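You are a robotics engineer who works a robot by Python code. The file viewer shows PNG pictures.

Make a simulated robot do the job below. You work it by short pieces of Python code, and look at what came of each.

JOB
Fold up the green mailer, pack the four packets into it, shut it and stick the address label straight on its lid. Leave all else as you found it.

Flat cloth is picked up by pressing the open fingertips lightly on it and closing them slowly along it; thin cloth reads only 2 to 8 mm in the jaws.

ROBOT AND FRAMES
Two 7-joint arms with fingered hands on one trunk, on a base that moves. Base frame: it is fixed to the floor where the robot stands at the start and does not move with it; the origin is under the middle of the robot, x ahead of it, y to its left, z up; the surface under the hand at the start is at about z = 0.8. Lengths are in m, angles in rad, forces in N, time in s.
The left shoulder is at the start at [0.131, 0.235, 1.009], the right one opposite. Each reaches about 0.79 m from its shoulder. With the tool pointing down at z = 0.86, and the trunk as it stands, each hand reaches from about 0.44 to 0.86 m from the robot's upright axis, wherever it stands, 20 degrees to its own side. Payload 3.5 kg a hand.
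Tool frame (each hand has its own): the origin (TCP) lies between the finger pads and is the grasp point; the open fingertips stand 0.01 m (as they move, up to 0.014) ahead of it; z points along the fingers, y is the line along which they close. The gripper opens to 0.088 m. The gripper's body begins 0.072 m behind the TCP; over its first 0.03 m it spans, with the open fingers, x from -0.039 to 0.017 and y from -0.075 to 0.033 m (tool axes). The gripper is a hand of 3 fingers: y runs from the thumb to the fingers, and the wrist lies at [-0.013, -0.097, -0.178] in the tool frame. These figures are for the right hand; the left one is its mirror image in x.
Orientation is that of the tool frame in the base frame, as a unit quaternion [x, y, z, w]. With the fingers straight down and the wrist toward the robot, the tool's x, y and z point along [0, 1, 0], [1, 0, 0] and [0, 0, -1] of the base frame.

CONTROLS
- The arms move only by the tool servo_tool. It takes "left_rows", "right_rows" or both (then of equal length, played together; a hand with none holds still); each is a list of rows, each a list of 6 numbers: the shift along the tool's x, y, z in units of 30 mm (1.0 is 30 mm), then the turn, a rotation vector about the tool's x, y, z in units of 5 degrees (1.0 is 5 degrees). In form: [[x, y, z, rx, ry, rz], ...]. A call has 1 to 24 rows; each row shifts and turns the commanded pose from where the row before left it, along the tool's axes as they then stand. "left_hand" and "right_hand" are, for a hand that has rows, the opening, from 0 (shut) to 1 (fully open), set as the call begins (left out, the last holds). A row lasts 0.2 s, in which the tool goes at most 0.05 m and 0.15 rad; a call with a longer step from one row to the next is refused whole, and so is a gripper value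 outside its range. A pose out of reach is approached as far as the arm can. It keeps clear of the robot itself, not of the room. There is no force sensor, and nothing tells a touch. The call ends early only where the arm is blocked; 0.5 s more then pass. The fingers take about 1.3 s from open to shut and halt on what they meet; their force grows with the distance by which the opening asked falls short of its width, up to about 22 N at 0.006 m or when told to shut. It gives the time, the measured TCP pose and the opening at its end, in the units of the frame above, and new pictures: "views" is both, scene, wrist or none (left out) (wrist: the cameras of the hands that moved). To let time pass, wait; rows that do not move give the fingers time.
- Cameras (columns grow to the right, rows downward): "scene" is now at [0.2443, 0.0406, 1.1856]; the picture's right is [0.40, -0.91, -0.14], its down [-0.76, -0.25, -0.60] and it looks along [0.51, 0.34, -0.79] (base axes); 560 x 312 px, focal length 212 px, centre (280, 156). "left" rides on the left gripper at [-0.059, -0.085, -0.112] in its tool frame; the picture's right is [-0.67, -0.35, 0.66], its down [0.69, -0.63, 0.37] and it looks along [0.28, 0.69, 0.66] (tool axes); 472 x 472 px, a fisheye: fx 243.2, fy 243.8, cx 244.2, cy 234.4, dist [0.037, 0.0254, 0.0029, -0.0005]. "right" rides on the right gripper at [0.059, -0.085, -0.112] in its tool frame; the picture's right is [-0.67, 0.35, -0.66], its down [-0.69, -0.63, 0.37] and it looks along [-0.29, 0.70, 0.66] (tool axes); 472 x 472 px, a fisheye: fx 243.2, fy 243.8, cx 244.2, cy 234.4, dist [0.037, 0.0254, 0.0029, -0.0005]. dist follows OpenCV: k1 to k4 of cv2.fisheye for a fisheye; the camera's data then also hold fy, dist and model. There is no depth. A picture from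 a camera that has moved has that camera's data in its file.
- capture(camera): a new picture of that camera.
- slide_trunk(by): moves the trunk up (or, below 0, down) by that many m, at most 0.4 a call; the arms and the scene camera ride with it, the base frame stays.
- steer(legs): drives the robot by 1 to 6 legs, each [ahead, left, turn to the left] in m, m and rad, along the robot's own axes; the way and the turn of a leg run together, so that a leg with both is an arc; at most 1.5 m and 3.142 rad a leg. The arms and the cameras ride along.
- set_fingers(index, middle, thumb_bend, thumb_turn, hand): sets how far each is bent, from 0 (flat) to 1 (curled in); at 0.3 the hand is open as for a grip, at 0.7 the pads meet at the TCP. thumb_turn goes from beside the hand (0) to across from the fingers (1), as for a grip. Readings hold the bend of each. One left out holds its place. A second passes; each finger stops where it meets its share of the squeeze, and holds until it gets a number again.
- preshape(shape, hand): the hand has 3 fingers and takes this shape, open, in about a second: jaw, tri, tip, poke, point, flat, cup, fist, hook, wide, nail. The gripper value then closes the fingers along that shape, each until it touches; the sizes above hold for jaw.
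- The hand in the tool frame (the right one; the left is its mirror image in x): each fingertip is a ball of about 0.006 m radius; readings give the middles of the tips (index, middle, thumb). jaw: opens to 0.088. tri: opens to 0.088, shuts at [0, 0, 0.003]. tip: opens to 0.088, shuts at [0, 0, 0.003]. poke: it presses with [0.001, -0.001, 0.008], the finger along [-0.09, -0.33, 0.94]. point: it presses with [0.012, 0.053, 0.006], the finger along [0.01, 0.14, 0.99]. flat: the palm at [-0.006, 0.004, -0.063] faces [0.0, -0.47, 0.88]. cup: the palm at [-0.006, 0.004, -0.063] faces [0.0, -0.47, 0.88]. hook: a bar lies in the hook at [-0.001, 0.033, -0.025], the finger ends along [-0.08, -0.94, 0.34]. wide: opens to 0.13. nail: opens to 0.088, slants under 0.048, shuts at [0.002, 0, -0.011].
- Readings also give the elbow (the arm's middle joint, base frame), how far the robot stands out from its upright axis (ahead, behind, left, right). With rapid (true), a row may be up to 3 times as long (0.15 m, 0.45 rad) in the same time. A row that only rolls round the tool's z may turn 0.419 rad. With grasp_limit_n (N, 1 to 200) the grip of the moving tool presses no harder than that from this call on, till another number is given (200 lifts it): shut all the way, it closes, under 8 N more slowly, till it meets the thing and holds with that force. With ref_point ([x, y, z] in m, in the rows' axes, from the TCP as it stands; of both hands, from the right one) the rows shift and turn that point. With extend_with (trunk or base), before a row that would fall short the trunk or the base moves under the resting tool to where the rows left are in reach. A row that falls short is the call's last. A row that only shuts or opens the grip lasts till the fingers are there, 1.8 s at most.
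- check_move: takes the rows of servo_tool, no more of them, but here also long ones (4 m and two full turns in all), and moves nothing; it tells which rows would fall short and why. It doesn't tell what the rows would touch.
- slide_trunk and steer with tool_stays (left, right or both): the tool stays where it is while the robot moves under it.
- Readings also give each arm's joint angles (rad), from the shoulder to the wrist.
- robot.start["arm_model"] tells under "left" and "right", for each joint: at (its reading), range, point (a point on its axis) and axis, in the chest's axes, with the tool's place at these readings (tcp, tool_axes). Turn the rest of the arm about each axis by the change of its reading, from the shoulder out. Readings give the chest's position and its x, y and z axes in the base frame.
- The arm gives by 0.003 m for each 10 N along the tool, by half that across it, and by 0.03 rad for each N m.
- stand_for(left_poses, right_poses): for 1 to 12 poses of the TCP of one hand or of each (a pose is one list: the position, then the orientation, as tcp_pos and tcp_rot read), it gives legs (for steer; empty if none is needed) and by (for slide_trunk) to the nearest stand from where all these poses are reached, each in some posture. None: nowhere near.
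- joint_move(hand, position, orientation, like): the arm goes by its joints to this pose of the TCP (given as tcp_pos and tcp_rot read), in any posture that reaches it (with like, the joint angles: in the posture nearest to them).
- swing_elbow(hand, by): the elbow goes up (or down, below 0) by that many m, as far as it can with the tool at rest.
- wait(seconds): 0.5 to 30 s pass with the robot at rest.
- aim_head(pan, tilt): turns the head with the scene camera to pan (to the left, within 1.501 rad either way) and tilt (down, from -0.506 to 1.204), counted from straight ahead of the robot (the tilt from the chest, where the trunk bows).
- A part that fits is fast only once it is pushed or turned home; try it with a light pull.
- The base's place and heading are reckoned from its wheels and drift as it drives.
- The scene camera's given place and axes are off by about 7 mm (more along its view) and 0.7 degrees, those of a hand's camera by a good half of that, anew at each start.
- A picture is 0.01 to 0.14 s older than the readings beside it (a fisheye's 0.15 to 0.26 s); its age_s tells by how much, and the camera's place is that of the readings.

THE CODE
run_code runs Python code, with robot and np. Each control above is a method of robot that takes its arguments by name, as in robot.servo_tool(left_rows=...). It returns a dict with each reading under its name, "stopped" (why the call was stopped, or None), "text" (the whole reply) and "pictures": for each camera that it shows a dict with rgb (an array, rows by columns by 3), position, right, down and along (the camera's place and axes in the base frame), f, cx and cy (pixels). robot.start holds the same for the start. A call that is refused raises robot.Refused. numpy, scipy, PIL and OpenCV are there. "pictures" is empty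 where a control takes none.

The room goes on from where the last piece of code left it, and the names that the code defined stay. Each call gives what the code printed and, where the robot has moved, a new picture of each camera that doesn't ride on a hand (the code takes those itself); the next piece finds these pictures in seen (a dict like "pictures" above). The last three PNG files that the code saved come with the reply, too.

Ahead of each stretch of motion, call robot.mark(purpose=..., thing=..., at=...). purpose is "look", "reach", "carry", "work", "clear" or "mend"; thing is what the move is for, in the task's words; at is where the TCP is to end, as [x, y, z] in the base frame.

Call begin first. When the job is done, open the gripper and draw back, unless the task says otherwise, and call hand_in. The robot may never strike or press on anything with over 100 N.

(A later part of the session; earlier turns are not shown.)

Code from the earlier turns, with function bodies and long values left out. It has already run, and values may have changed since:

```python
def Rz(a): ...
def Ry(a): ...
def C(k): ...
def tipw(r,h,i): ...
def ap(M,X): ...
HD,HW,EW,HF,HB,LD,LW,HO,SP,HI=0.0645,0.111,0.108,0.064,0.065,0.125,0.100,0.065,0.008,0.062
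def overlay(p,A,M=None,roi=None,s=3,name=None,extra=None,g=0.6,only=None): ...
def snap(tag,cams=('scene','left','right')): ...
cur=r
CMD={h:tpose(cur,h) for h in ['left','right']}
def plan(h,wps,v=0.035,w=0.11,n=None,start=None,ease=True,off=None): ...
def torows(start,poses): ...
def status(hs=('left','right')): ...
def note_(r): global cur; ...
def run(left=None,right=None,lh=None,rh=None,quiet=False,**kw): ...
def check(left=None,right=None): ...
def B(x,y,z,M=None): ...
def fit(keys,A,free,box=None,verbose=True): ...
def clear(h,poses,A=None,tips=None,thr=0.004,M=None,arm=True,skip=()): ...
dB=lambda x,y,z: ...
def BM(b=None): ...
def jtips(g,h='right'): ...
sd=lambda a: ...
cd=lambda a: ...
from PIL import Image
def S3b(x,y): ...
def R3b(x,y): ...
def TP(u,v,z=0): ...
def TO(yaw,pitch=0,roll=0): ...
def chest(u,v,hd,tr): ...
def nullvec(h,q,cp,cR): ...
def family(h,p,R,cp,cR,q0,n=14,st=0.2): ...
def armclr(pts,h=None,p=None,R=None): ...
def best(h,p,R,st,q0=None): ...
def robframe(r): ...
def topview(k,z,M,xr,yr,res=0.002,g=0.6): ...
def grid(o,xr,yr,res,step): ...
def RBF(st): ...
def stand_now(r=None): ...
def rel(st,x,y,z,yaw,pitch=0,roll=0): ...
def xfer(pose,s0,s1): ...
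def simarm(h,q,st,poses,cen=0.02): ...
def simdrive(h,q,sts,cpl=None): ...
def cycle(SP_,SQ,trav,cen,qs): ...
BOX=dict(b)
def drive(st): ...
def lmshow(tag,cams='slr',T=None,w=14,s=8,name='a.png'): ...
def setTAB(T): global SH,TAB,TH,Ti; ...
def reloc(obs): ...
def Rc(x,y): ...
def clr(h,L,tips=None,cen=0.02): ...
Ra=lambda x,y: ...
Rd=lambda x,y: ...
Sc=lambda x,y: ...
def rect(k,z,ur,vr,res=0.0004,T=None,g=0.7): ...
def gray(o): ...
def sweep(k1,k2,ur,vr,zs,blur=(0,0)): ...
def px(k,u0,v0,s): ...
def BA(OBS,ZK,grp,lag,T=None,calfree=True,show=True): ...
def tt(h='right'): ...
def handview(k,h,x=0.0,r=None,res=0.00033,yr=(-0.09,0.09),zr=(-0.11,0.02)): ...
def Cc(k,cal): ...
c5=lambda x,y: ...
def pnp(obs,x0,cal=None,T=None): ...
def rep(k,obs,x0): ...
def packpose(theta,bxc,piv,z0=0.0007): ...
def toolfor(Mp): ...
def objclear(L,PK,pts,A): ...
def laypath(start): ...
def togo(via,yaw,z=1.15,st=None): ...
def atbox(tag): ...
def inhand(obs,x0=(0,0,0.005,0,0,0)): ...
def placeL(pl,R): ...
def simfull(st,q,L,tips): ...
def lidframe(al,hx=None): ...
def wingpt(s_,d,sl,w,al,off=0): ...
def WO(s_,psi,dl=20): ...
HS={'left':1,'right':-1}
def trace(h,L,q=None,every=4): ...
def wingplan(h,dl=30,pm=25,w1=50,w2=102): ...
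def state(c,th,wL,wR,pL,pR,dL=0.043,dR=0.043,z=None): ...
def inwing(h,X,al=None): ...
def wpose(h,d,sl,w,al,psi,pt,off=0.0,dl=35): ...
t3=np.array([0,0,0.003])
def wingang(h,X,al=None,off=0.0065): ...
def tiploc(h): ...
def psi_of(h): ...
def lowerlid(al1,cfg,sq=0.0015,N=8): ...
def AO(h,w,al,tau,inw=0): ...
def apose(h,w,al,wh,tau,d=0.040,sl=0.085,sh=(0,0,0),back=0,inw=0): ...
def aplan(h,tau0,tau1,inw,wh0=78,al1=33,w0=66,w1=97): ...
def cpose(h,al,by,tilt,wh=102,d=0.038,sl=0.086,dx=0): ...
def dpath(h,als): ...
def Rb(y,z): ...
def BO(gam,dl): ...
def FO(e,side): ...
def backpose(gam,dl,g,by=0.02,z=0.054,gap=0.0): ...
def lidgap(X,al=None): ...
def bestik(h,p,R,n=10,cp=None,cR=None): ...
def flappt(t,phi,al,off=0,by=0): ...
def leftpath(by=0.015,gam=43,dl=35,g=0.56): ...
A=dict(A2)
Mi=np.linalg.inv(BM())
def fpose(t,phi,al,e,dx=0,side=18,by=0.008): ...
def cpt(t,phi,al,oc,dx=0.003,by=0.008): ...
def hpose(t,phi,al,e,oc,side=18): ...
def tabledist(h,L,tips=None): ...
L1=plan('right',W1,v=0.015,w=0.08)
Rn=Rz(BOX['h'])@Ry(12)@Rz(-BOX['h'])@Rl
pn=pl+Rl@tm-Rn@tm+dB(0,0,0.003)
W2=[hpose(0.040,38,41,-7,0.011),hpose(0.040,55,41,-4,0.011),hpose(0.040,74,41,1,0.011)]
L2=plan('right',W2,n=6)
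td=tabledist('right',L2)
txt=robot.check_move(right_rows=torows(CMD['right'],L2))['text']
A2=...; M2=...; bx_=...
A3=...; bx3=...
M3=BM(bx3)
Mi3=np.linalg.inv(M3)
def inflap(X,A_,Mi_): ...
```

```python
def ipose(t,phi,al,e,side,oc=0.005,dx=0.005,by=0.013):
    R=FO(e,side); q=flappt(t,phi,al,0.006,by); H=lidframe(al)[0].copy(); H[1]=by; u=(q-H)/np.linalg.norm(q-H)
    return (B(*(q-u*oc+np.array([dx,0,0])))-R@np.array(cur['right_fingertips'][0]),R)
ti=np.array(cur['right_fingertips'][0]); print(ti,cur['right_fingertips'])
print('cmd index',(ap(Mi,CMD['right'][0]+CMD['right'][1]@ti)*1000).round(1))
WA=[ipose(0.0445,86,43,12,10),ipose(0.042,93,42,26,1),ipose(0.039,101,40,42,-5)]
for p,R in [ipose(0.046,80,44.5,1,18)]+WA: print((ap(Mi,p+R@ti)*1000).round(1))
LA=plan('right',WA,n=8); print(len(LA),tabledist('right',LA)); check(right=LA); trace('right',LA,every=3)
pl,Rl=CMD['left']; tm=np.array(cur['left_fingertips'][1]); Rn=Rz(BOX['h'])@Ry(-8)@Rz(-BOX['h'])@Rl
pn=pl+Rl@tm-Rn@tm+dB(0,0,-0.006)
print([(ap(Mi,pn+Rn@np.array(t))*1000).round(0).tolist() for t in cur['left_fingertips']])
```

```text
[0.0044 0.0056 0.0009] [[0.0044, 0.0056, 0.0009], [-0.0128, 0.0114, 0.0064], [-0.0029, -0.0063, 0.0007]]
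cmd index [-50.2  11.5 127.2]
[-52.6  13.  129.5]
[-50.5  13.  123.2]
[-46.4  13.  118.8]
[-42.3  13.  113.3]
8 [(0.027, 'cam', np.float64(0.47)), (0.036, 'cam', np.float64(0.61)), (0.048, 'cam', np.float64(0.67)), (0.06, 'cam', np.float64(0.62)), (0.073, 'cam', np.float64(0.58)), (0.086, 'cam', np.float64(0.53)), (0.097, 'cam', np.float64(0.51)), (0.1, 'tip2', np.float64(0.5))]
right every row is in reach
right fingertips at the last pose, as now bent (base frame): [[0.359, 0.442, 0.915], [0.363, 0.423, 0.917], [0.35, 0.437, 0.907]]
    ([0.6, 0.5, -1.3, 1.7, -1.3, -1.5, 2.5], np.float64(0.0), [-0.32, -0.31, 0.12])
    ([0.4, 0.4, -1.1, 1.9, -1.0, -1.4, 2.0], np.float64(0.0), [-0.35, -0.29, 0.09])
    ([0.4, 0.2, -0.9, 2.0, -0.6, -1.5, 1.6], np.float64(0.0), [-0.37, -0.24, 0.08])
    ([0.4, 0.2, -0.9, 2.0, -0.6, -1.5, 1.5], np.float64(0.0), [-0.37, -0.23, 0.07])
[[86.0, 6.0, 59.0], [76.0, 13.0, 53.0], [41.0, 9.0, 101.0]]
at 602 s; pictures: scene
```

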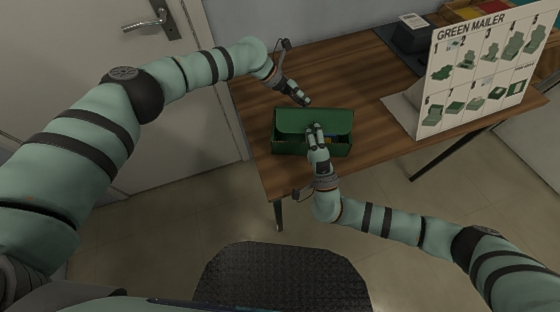

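```python
LA=plan('right',[ipose(0.045,85,43.5,14,8),ipose(0.0425,91,42.5,31,0)],n=6)
robot.mark(purpose='work',thing='the lid flap of the green mailer',at=LA[-1][0].round(3).tolist())
run(left=plan('left',[(pn,Rn)],n=3),quiet=True)
note_(robot.set_fingers(thumb_bend=0.5,hand='right')); status()
run(right=LA); 
snap('199')
bx_,A2=fit(['s199','l199','r199'],dict(A,flap=90,lid=180-A['B']-42),['x','y','h','lid','flap'],box=dict(BOX,x=B(0.005,0,0)[0],y=B(0.005,0,0)[1],h=-11)); M2=BM(bx_); Mi2=np.linalg.inv(M2)
print([inflap(tipw(cur,'right',i),A2,Mi2) for i in range(3)],180-A2['B']-A2['lid'],cur['right_fingertips'])
overlay(C('s199'),A2,M=M2,roi=(240,80,380,180),s=8,name='a.png'); overlay(C('l199'),A2,M=M2,roi=(60,180,460,460),s=3,name='b.png'); overlay(C('r199'),A2,M=M2,roi=(0,140,400,472),s=3,name='c.png')
```

```text
left tcp(box) [63.1 10.7 80.9] err mm [0.  0.3 1.9] deg [-0.   0.1  0.3] w 0.0509 bend [0.48, 0.48, 0.45, 1.0] 
   tips(box) [[85.7, 5.9, 60.6], [75.6, 14.4, 52.2], [40.2, 8.0, 103.2]]
right tcp(box) [-54.4   6.9 122.9] err mm [-4.7 -0.1  1.3] deg [-0.2 -0.4  0.2] w 0.0164 bend [0.71, 0.61, 0.58, 1.0] 
   tips(box) [[-54.9, 11.4, 128.5], [-44.5, -3.0, 136.1], [-52.0, 1.8, 97.7]]
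right tcp(box) [-54.1   8.1 118.1] err mm [-3.2 -0.5  1.9] deg [-0.  -0.5  0.3] w 0.0134 bend [0.71, 0.63, 0.6, 1.0] 
   tips(box) [[-50.5, 12.5, 122.5], [-44.4, -4.7, 124.5], [-63.3, 4.0, 98.3]]
{'x': 0.4023, 'y': 0.4171, 'h': -7.3, 'lid': 57.2, 'flap': 96.9} sens [5.7  6.03 7.14 6.87 0.87]
[(np.float64(0.0243), np.float64(0.009)), (np.float64(0.0203), np.float64(0.006)), (np.float64(0.052), np.float64(0.0091))] 35.93137145730008 [[0.0044, 0.0056, 0.0009], [-0.0129, 0.0104, 0.005], [-0.0041, -0.0218, 0.0021]]
at 606 s; pictures: scene, a.png, b.png, c.png
```

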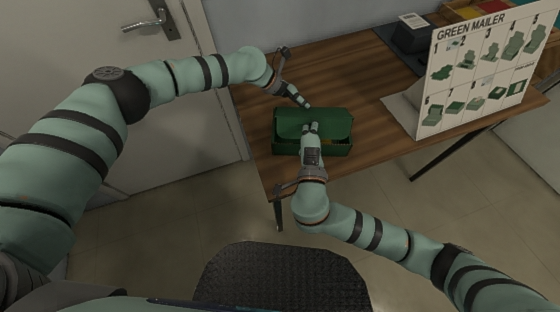

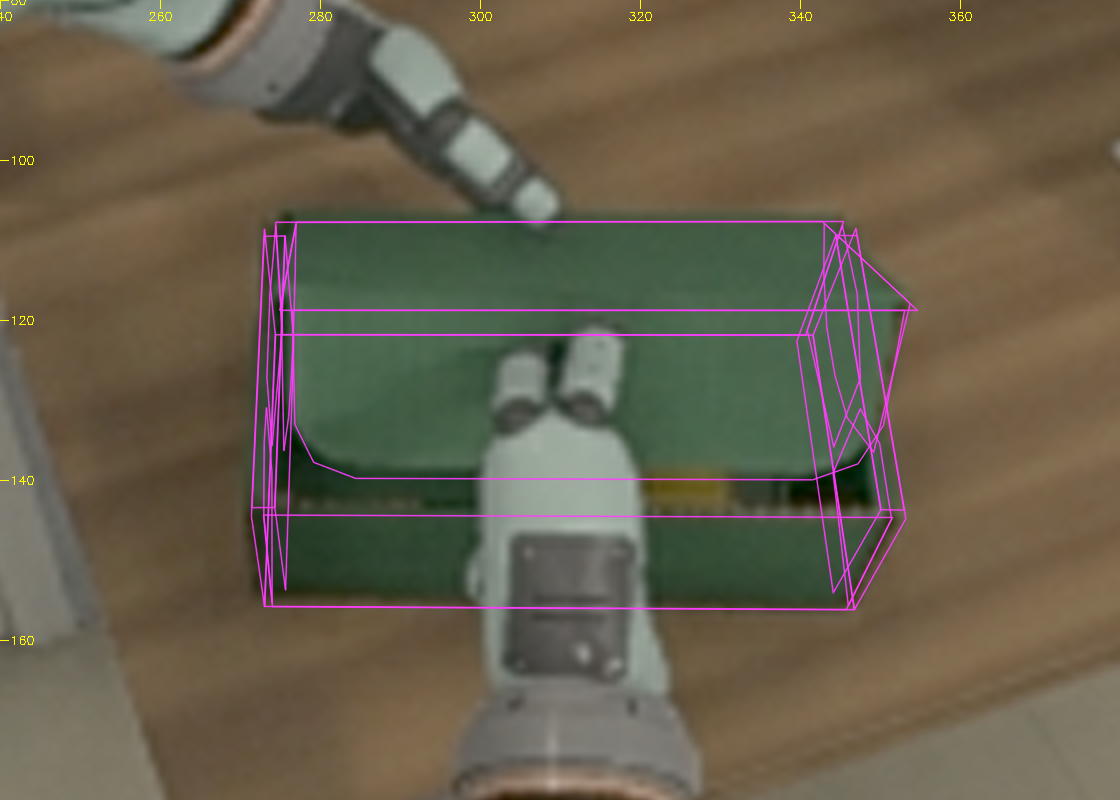

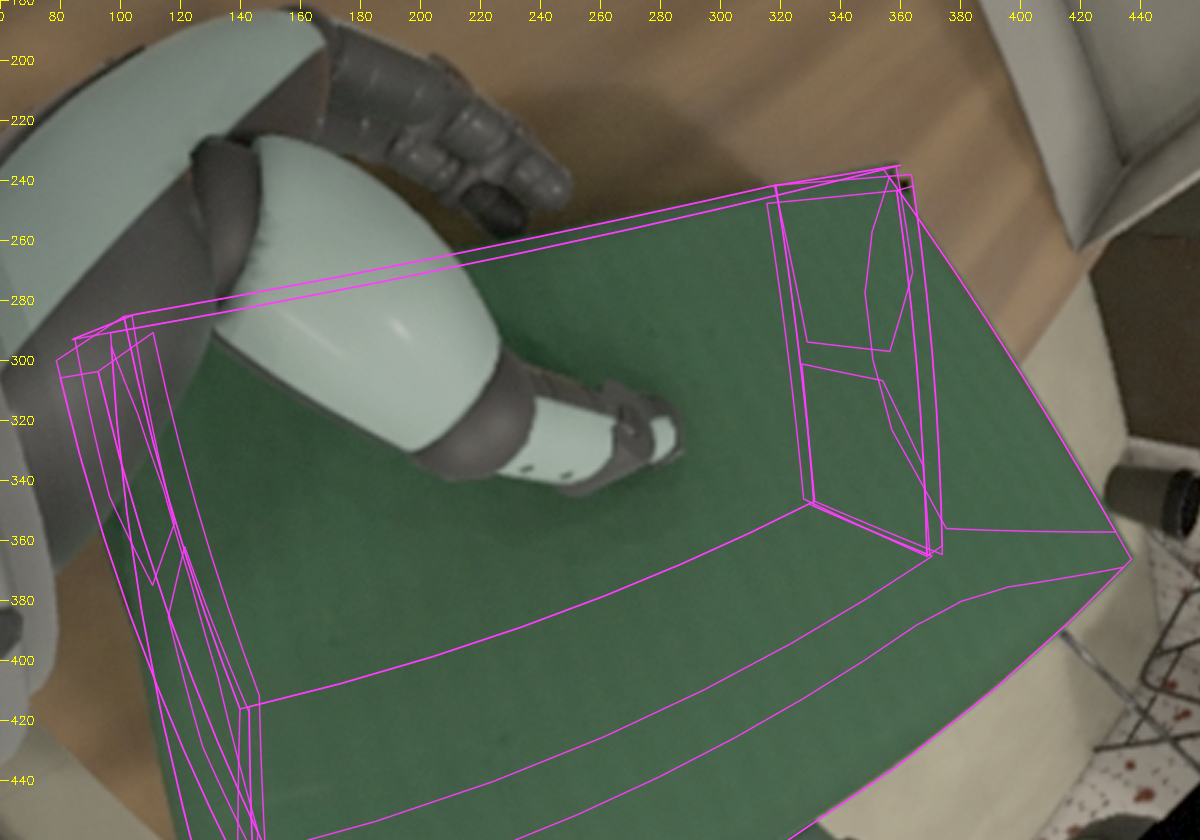

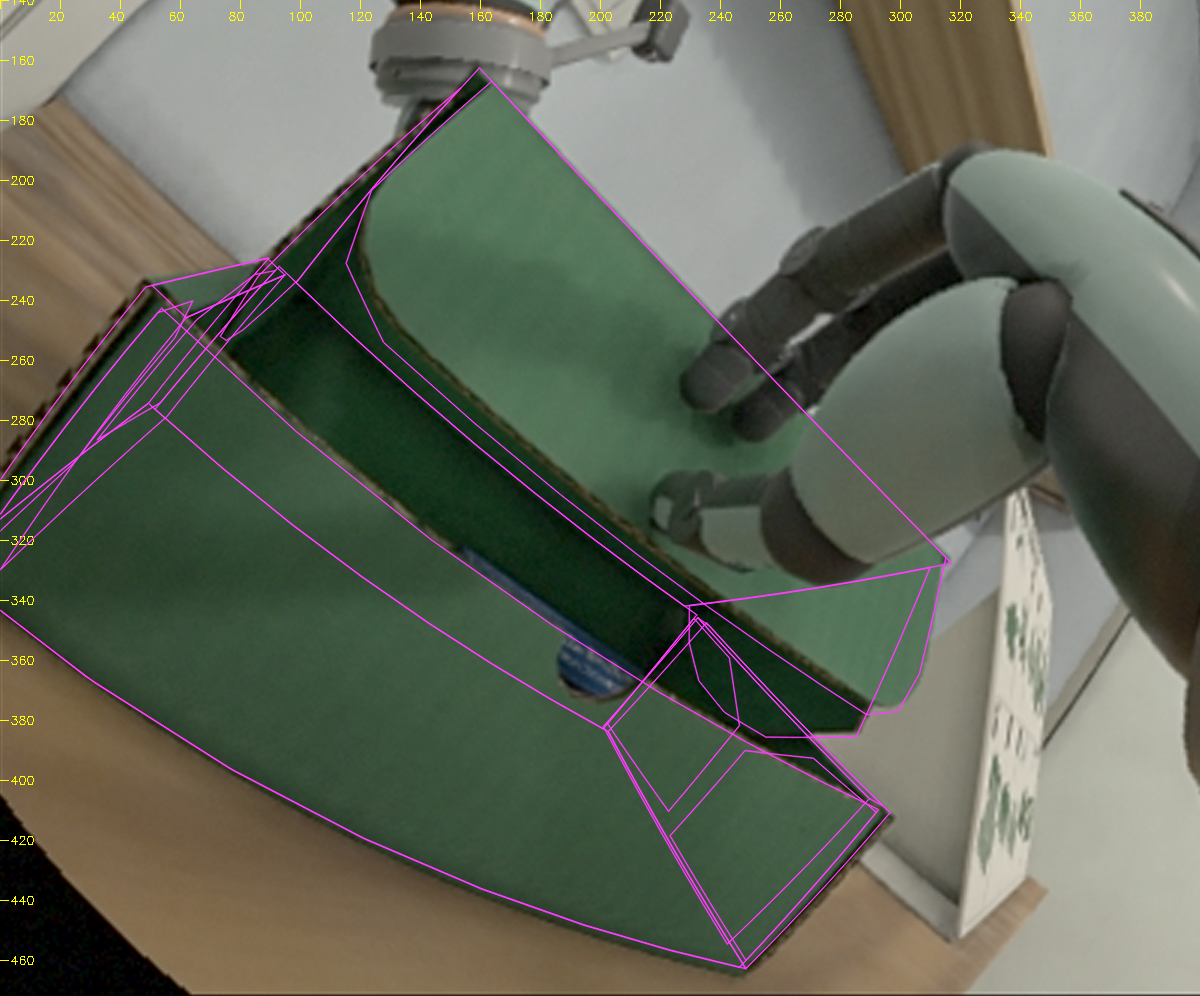

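```python
bx_,A2=fit(['s199','l199','r199'],A2,['x','y','h','lid','flap','B'],box=bx_)
BOX.update(bx_); A=dict(A2); AL=180-A['B']-A['lid']; Mi=np.linalg.inv(BM()); status()
print(AL,[inflap(tipw(cur,'right',i),A,Mi) for i in range(3)],'left thumb',lidgap(tipw(cur,'left',2)))
print('flap tip',(flappt(0.06,A['flap'],AL)*1000).round(1),'hand y,z',(Mi[:3,:3]@CMD['right'][1][:,1]).round(2),(Mi[:3,:3]@CMD['right'][1][:,2]).round(2))
# locate flap edge, crease and front wall top directly
Ax=dict(A)
ims=[]
for ph,al in [(A['flap'],AL)]:
    ims.append(overlay(C('r199'),None,roi=(60,150,330,420),s=4,extra=[B(*flappt(t,ph,al,0,by)) for t in (0,0.057) for by in (-0.06,-0.03,0,0.03,0.06)]+[B(-HD,by,0.065) for by in (-0.06,-0.03,0,0.03,0.06)]))
Image.fromarray(ims[0]).save('a.png')
```

```text
{'x': 0.4018, 'y': 0.4176, 'h': -7.6, 'lid': 58.5, 'flap': 94.6, 'B': 85.3} sens [6.13 6.27 7.03 6.99 0.91 6.86]
left tcp(box) [60.3  8.2 80. ] err mm [-0.2 -0.7  1. ] deg [-0.1 -0.2  0.2] w 0.0515 bend [0.48, 0.46, 0.46, 1.0] 
   tips(box) [[82.6, 1.6, 59.8], [75.5, 9.8, 50.4], [37.2, 7.4, 102.2]]
right tcp(box) [-56.4  15.7 118.1] err mm [-3.2 -0.2  1.9] deg [-0.  -0.5  0.3] w 0.0134 bend [0.71, 0.63, 0.6, 1.0] 
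   tips(box) [[-52.5, 19.8, 122.5], [-47.8, 2.1, 124.5], [-65.9, 12.2, 98.3]]
36.21841723255958 [(np.float64(0.026), np.float64(0.0091)), (np.float64(0.0218), np.float64(0.0062)), (np.float64(0.0537), np.float64(0.0079))] left thumb (np.float64(0.0477), np.float64(0.0099))
flap tip [-62.5   0.   88.8] hand y,z [ 0.51 -0.04  0.86] [ 0.85 -0.07 -0.52]
at 606 s; pictures: a.png
```

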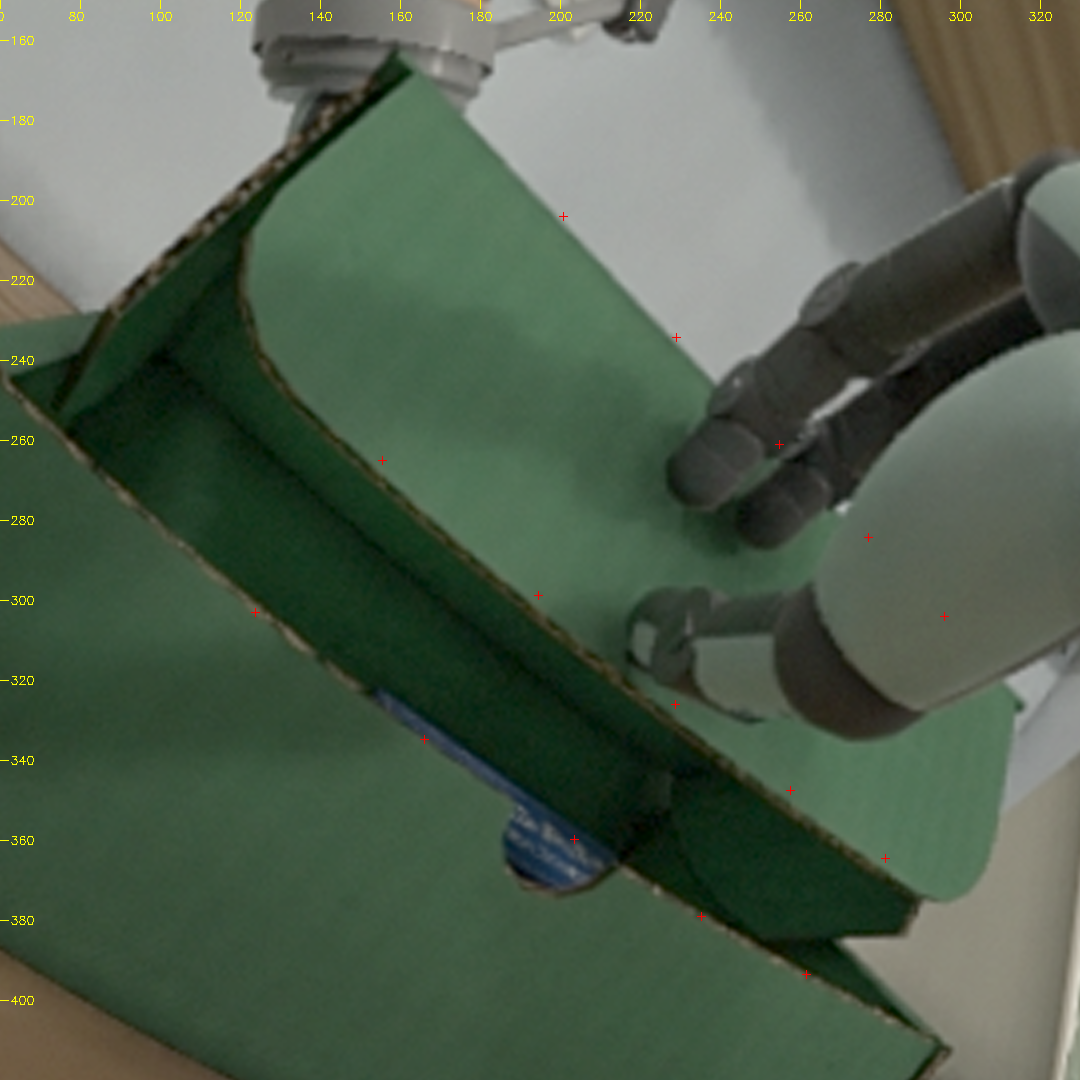

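```python
def rotleft(ang,dz=0,dx=0):
    pl,Rl=CMD['left']; tm=np.array(cur['left_fingertips'][1]); Rn=Rz(BOX['h'])@Ry(ang)@Rz(-BOX['h'])@Rl
    return (pl+Rl@tm-Rn@tm+dB(dx,0,dz),Rn)
robot.mark(purpose='work',thing='the lid flap of the green mailer',at=B(-0.04,0.011,0.105).round(3).tolist())
run(left=plan('left',[rotleft(-2.5)],n=1),quiet=True)
note_(robot.set_fingers(index=0.37,middle=0.37,hand='right')); status()
snap('200')
bx_,A2=fit(['s200','l200','r200'],A,['x','y','h','lid','flap']); M2=BM(bx_); Mi2=np.linalg.inv(M2)
print([inflap(tipw(cur,'right',i),A2,Mi2) for i in range(3)],180-A2['B']-A2['lid'],cur['right_fingertips'])
overlay(C('s200'),A2,M=M2,roi=(240,80,380,180),s=8,name='a.png'); overlay(C('r200'),A2,M=M2,roi=(0,140,400,472),s=3,name='c.png')
```

```text
left tcp(box) [60.5  6.8 78.2] err mm [ 1.2 -2.1 -0.1] deg [-0.1  0.1 -0.1] w 0.0514 bend [0.48, 0.52, 0.43, 1.0] 
   tips(box) [[83.5, 0.1, 58.8], [71.7, 10.2, 53.9], [34.4, 7.7, 98.1]]
right tcp(box) [-53.1  15.  115.2] err mm [ 0.1 -0.9 -1. ] deg [ 0.3 -0.1  0.1] w 0.0527 bend [0.37, 0.3, 0.52, 1.0] 
   tips(box) [[-27.1, 18.0, 149.9], [-26.1, -9.8, 153.7], [-65.3, 11.3, 92.4]]
{'x': 0.4005, 'y': 0.4163, 'h': -6.8, 'lid': 56.2, 'flap': 122.2} sens [6.33 6.63 7.32 5.84 0.  ]
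[(np.float64(-0.0063), np.float64(-0.0017)), (np.float64(-0.0102), np.float64(-0.002)), (np.float64(0.0549), np.float64(0.03))] 38.47215396704242 [[0.0051, 0.0429, 0.0042], [-0.0225, 0.0479, 0.0049], [-0.0047, -0.0256, 0.0015]]
at 608 s; pictures: scene, a.png, c.png
```

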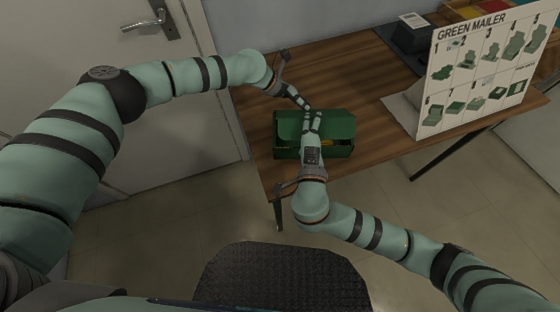

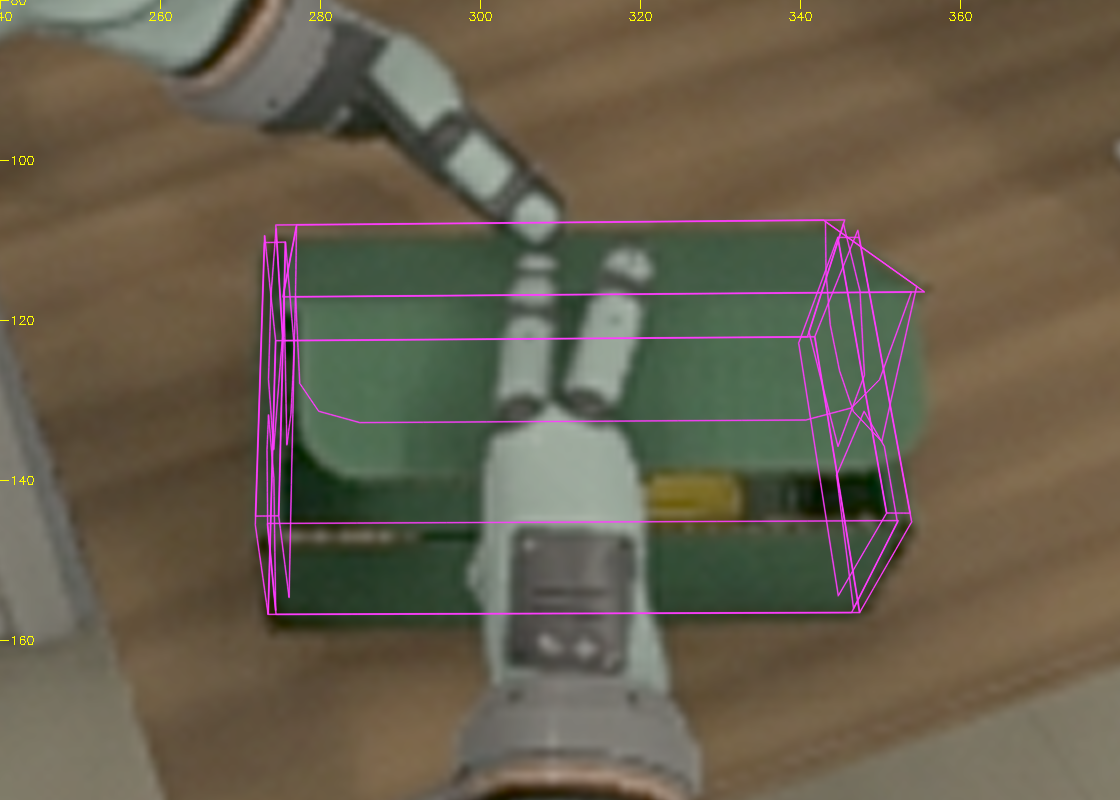

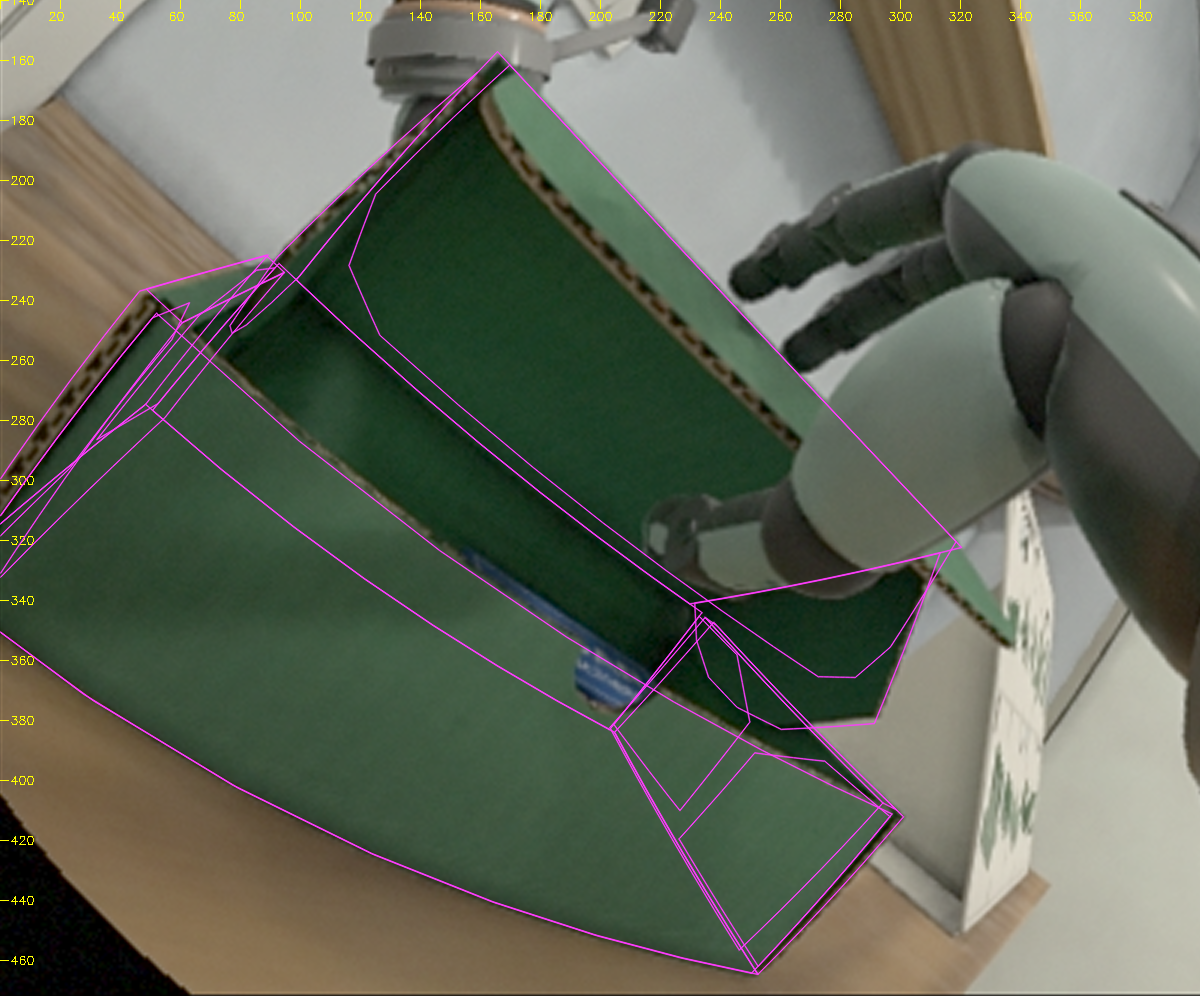

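```python
bx_,A2=fit(['s200','l200','r200'],dict(A,flap=55,lid=56),['x','y','h','lid','flap'],box=dict(BOX,x=BOX['x']-0.004)); bx_,A2=fit(['s200','l200','r200'],A2,['x','y','h','lid','flap','B'],box=bx_)
BOX.update(bx_); A=dict(A2); AL=180-A['B']-A['lid']; Mi=np.linalg.inv(BM()); status()
print(AL,[inflap(tipw(cur,'right',i),A,Mi) for i in range(3)],'left thumb',lidgap(tipw(cur,'left',2)))
overlay(C('s200'),A,roi=(240,80,380,180),s=8,name='a.png'); overlay(C('l200'),A,roi=(60,180,460,460),s=3,name='b.png'); overlay(C('r200'),A,roi=(0,140,400,472),s=3,name='c.png')
```

```text
{'x': 0.4007, 'y': 0.4163, 'h': -6.5, 'lid': 57.1, 'flap': 57.9} sens [6.17 6.51 7.21 8.23 3.32]
{'x': 0.401, 'y': 0.416, 'h': -6.3, 'lid': 54.7, 'flap': 58.5, 'B': 87.9} sens [5.45 6.63 7.42 8.42 3.12 8.2 ]
left tcp(box) [61.3  7.1 78.2] err mm [ 1.2 -2.1 -0.1] deg [-0.1  0.1 -0.1] w 0.0514 bend [0.48, 0.52, 0.43, 1.0] 
   tips(box) [[84.1, -0.1, 58.8], [72.6, 10.3, 53.9], [35.2, 8.6, 98.1]]
right tcp(box) [-52.1  17.9 115.2] err mm [ 0.1 -0.9 -1. ] deg [ 0.3 -0.1  0.1] w 0.0527 bend [0.37, 0.3, 0.52, 1.0] 
   tips(box) [[-26.1, 20.3, 149.9], [-25.6, -7.5, 153.7], [-64.3, 14.5, 92.4]]
37.44330920671982 [(np.float64(-0.0087), np.float64(0.0051)), (np.float64(-0.0104), np.float64(0.0085)), (np.float64(0.0477), np.float64(-0.0347))] left thumb (np.float64(0.0447), np.float64(0.0062))
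at 608 s; pictures: a.png, b.png, c.png
```

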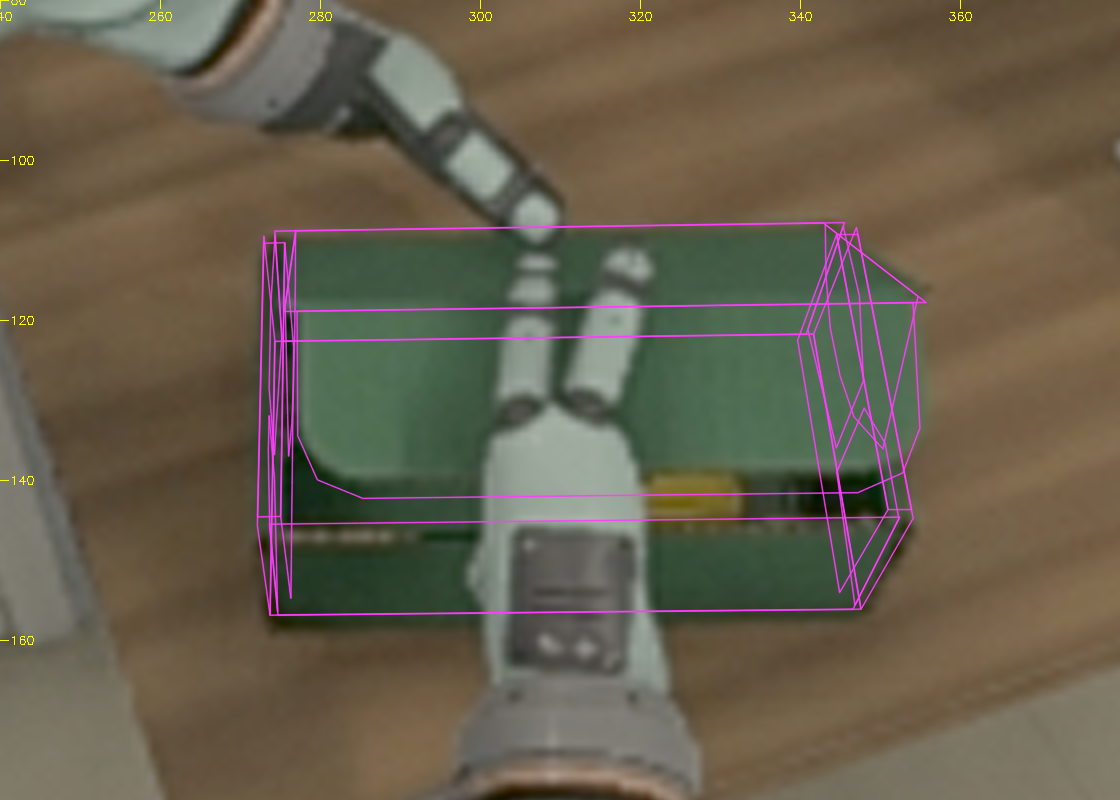

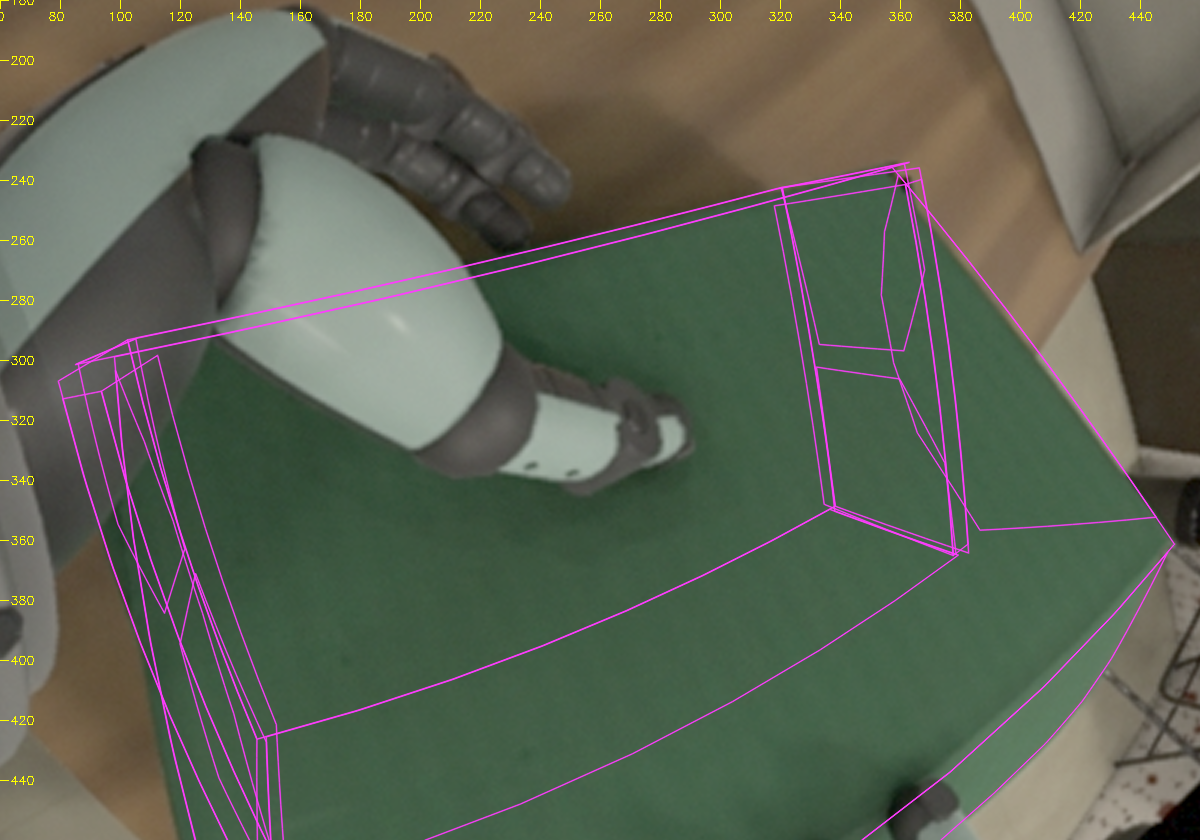

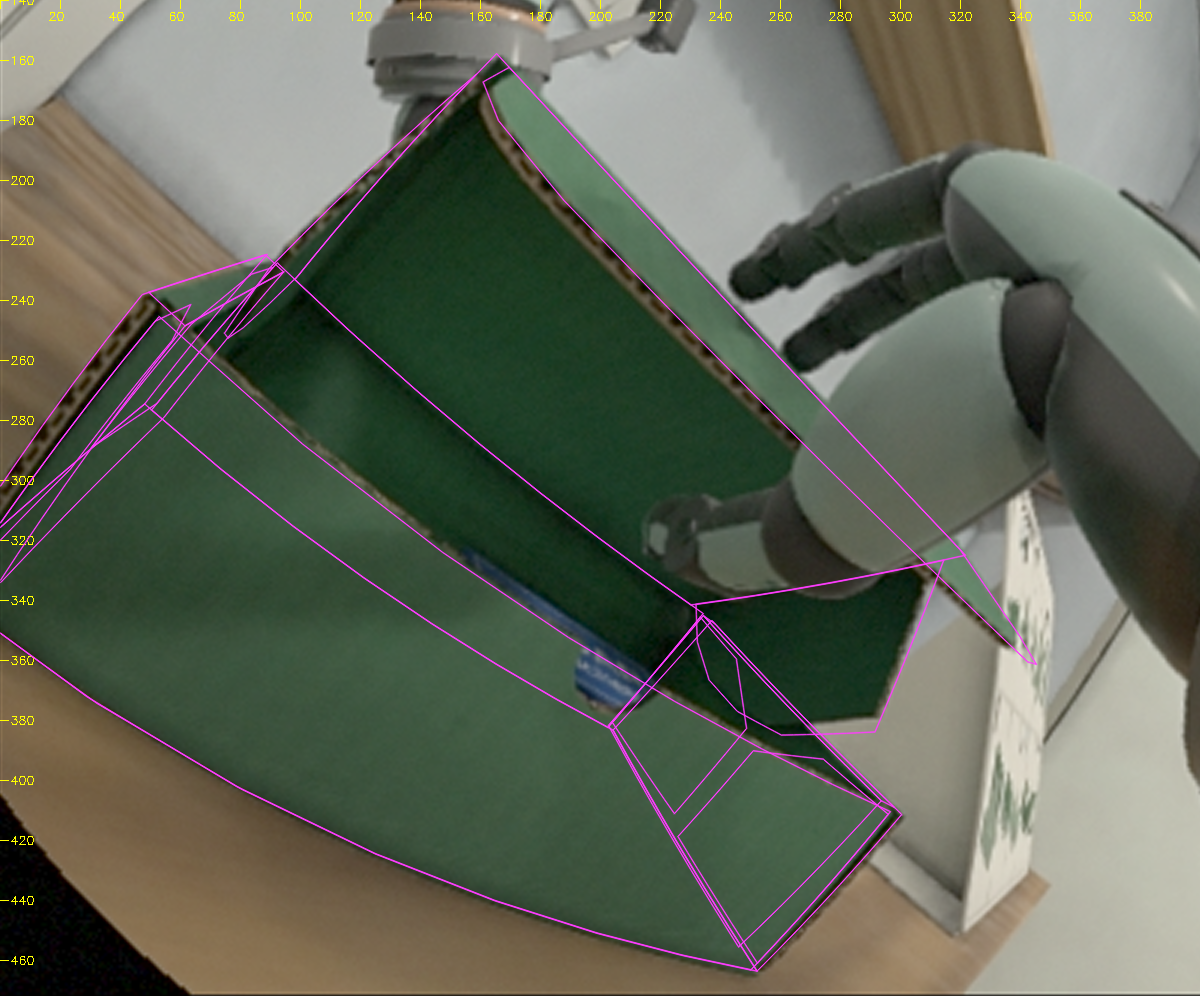

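```python
def thpose(t,phi,al,e,oc=0,by=0.010,pt=None):
    R=FO(e,0); q=flappt(t,phi,al,0.0075-oc,by)
    return (B(*q)-R@(np.array(cur['right_fingertips'][2]) if pt is None else pt),R)
tt_=np.array(cur['right_fingertips'][2])
def that(x,z,e,by=0.010): R=FO(e,0); return (B(x,by,z)-R@tt_,R)
Wa=[that(-0.099,0.101,33),that(-0.104,0.128,40),that(-0.086,0.143,46),thpose(0.043,60,37.4,48,-0.003)]
La=plan('right',Wa,v=0.022,w=0.1)
Wb=[thpose(0.0415,75,37,46,0.002),thpose(0.040,90,36,43,0.004),thpose(0.038,107,34.5,40,0.005)]
Lb=plan('right',Wb,start=La[-1],n=6)
print(len(La),[(ap(Mi,p+R@tt_)*1000).round(0).tolist() for p,R in La+Lb])
clear('right',La[:-1],dict(A,flap=60),thr=0.006); txt=robot.check_move(right_rows=torows(CMD['right'],La+Lb))['text']; print(txt[:60]); trace('right',La+Lb,every=4)
```

```text
7 [[-76.0, 14.0, 94.0], [-94.0, 11.0, 98.0], [-101.0, 10.0, 105.0], [-104.0, 10.0, 125.0], [-97.0, 10.0, 138.0], [-82.0, 10.0, 142.0], [-76.0, 10.0, 135.0], [-74.0, 10.0, 130.0], [-69.0, 10.0, 121.0], [-65.0, 10.0, 114.0], [-59.0, 10.0, 108.0], [-53.0, 10.0, 103.0], [-50.0, 10.0, 101.0]]
right n 6 joint margin 0.21 ikerr 0.0000 {'lid/tip0': (np.float64(5.2), 0), 'flap/tip0': (np.float64(5.2), 0)}
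every row is in reach
right fingertips at the last pose, as 
    ([0.4, 0.4, -1.1, 2.0, -0.7, -1.5, 1.8], np.float64(0.0), [-0.38, -0.24, 0.09])
    ([0.4, 0.4, -0.9, 2.3, -0.3, -1.6, 1.5], np.float64(0.0), [-0.38, -0.24, 0.09])
    ([0.4, 0.3, -0.9, 2.2, -0.3, -1.5, 1.4], np.float64(0.0), [-0.38, -0.23, 0.09])
    ([0.4, 0.4, -0.9, 2.1, -0.5, -1.3, 1.5], np.float64(0.0), [-0.38, -0.23, 0.09])
    ([0.4, 0.4, -0.9, 2.1, -0.5, -1.3, 1.5], np.float64(0.0), [-0.38, -0.23, 0.09])
at 608 s; pictures: scene
```

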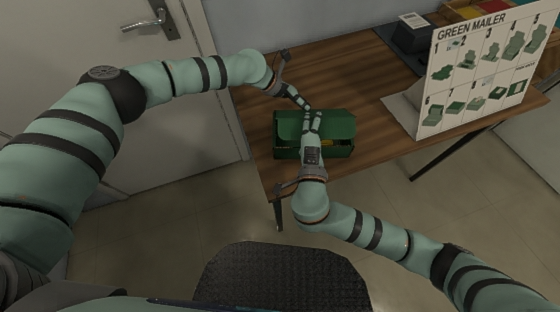

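```python
robot.mark(purpose='mend',thing='the lid flap of the green mailer',at=La[-1][0].round(3).tolist())
La=plan('right',Wa,n=9)
run(right=La,quiet=True)
robot.mark(purpose='work',thing='the lid flap of the green mailer',at=Lb[-1][0].round(3).tolist())
run(right=Lb+Lb[-1:]); status(['left'])
snap('201')
bx_,A2=fit(['s201','l201','r201'],dict(A,flap=104,lid=180-A['B']-35),['x','y','h','lid']); M2=BM(bx_); Mi2=np.linalg.inv(M2)
print([inflap(tipw(cur,'right',i),A2,Mi2) for i in range(3)],180-A2['B']-A2['lid'],cur['right_fingertips'])
overlay(C('s201'),A2,M=M2,roi=(240,80,380,180),s=8,name='a.png'); overlay(C('l201'),A2,M=M2,roi=(60,180,460,460),s=3,name='b.png'); overlay(C('r201'),A2,M=M2,roi=(0,140,400,472),s=3,name='c.png')
```

```text
right tcp(box) [-36.2  14.7 121.2] err mm [-1.6  0.  -0.7] deg [0.2 0.3 0.1] w 0.0505 bend [0.37, 0.37, 0.49, 0.99] 
   tips(box) [[-5.3, 19.7, 151.2], [-7.0, 4.7, 151.6], [-48.6, 17.2, 102.2]]
left tcp(box) [61.1  8.7 79.5] err mm [ 1.  -0.5  1.2] deg [-0.1  0.3  0. ] w 0.0501 bend [0.48, 0.48, 0.47, 1.0] 
   tips(box) [[83.9, 1.5, 60.0], [75.4, 10.8, 51.6], [36.5, 9.0, 100.4]]
{'x': 0.3937, 'y': 0.4189, 'h': -5.8, 'lid': 47.8} sens [6.47 6.32 7.09 5.77]
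[(np.float64(-0.0108), np.float64(-0.0225)), (np.float64(-0.0101), np.float64(-0.0208)), (np.float64(0.0534), np.float64(-0.0099))] 44.325386065058225 [[0.0051, 0.0429, 0.0042], [-0.0099, 0.0421, 0.0026], [0.0024, -0.0225, 0.0028]]
at 613 s; pictures: scene, a.png, b.png, c.png
```

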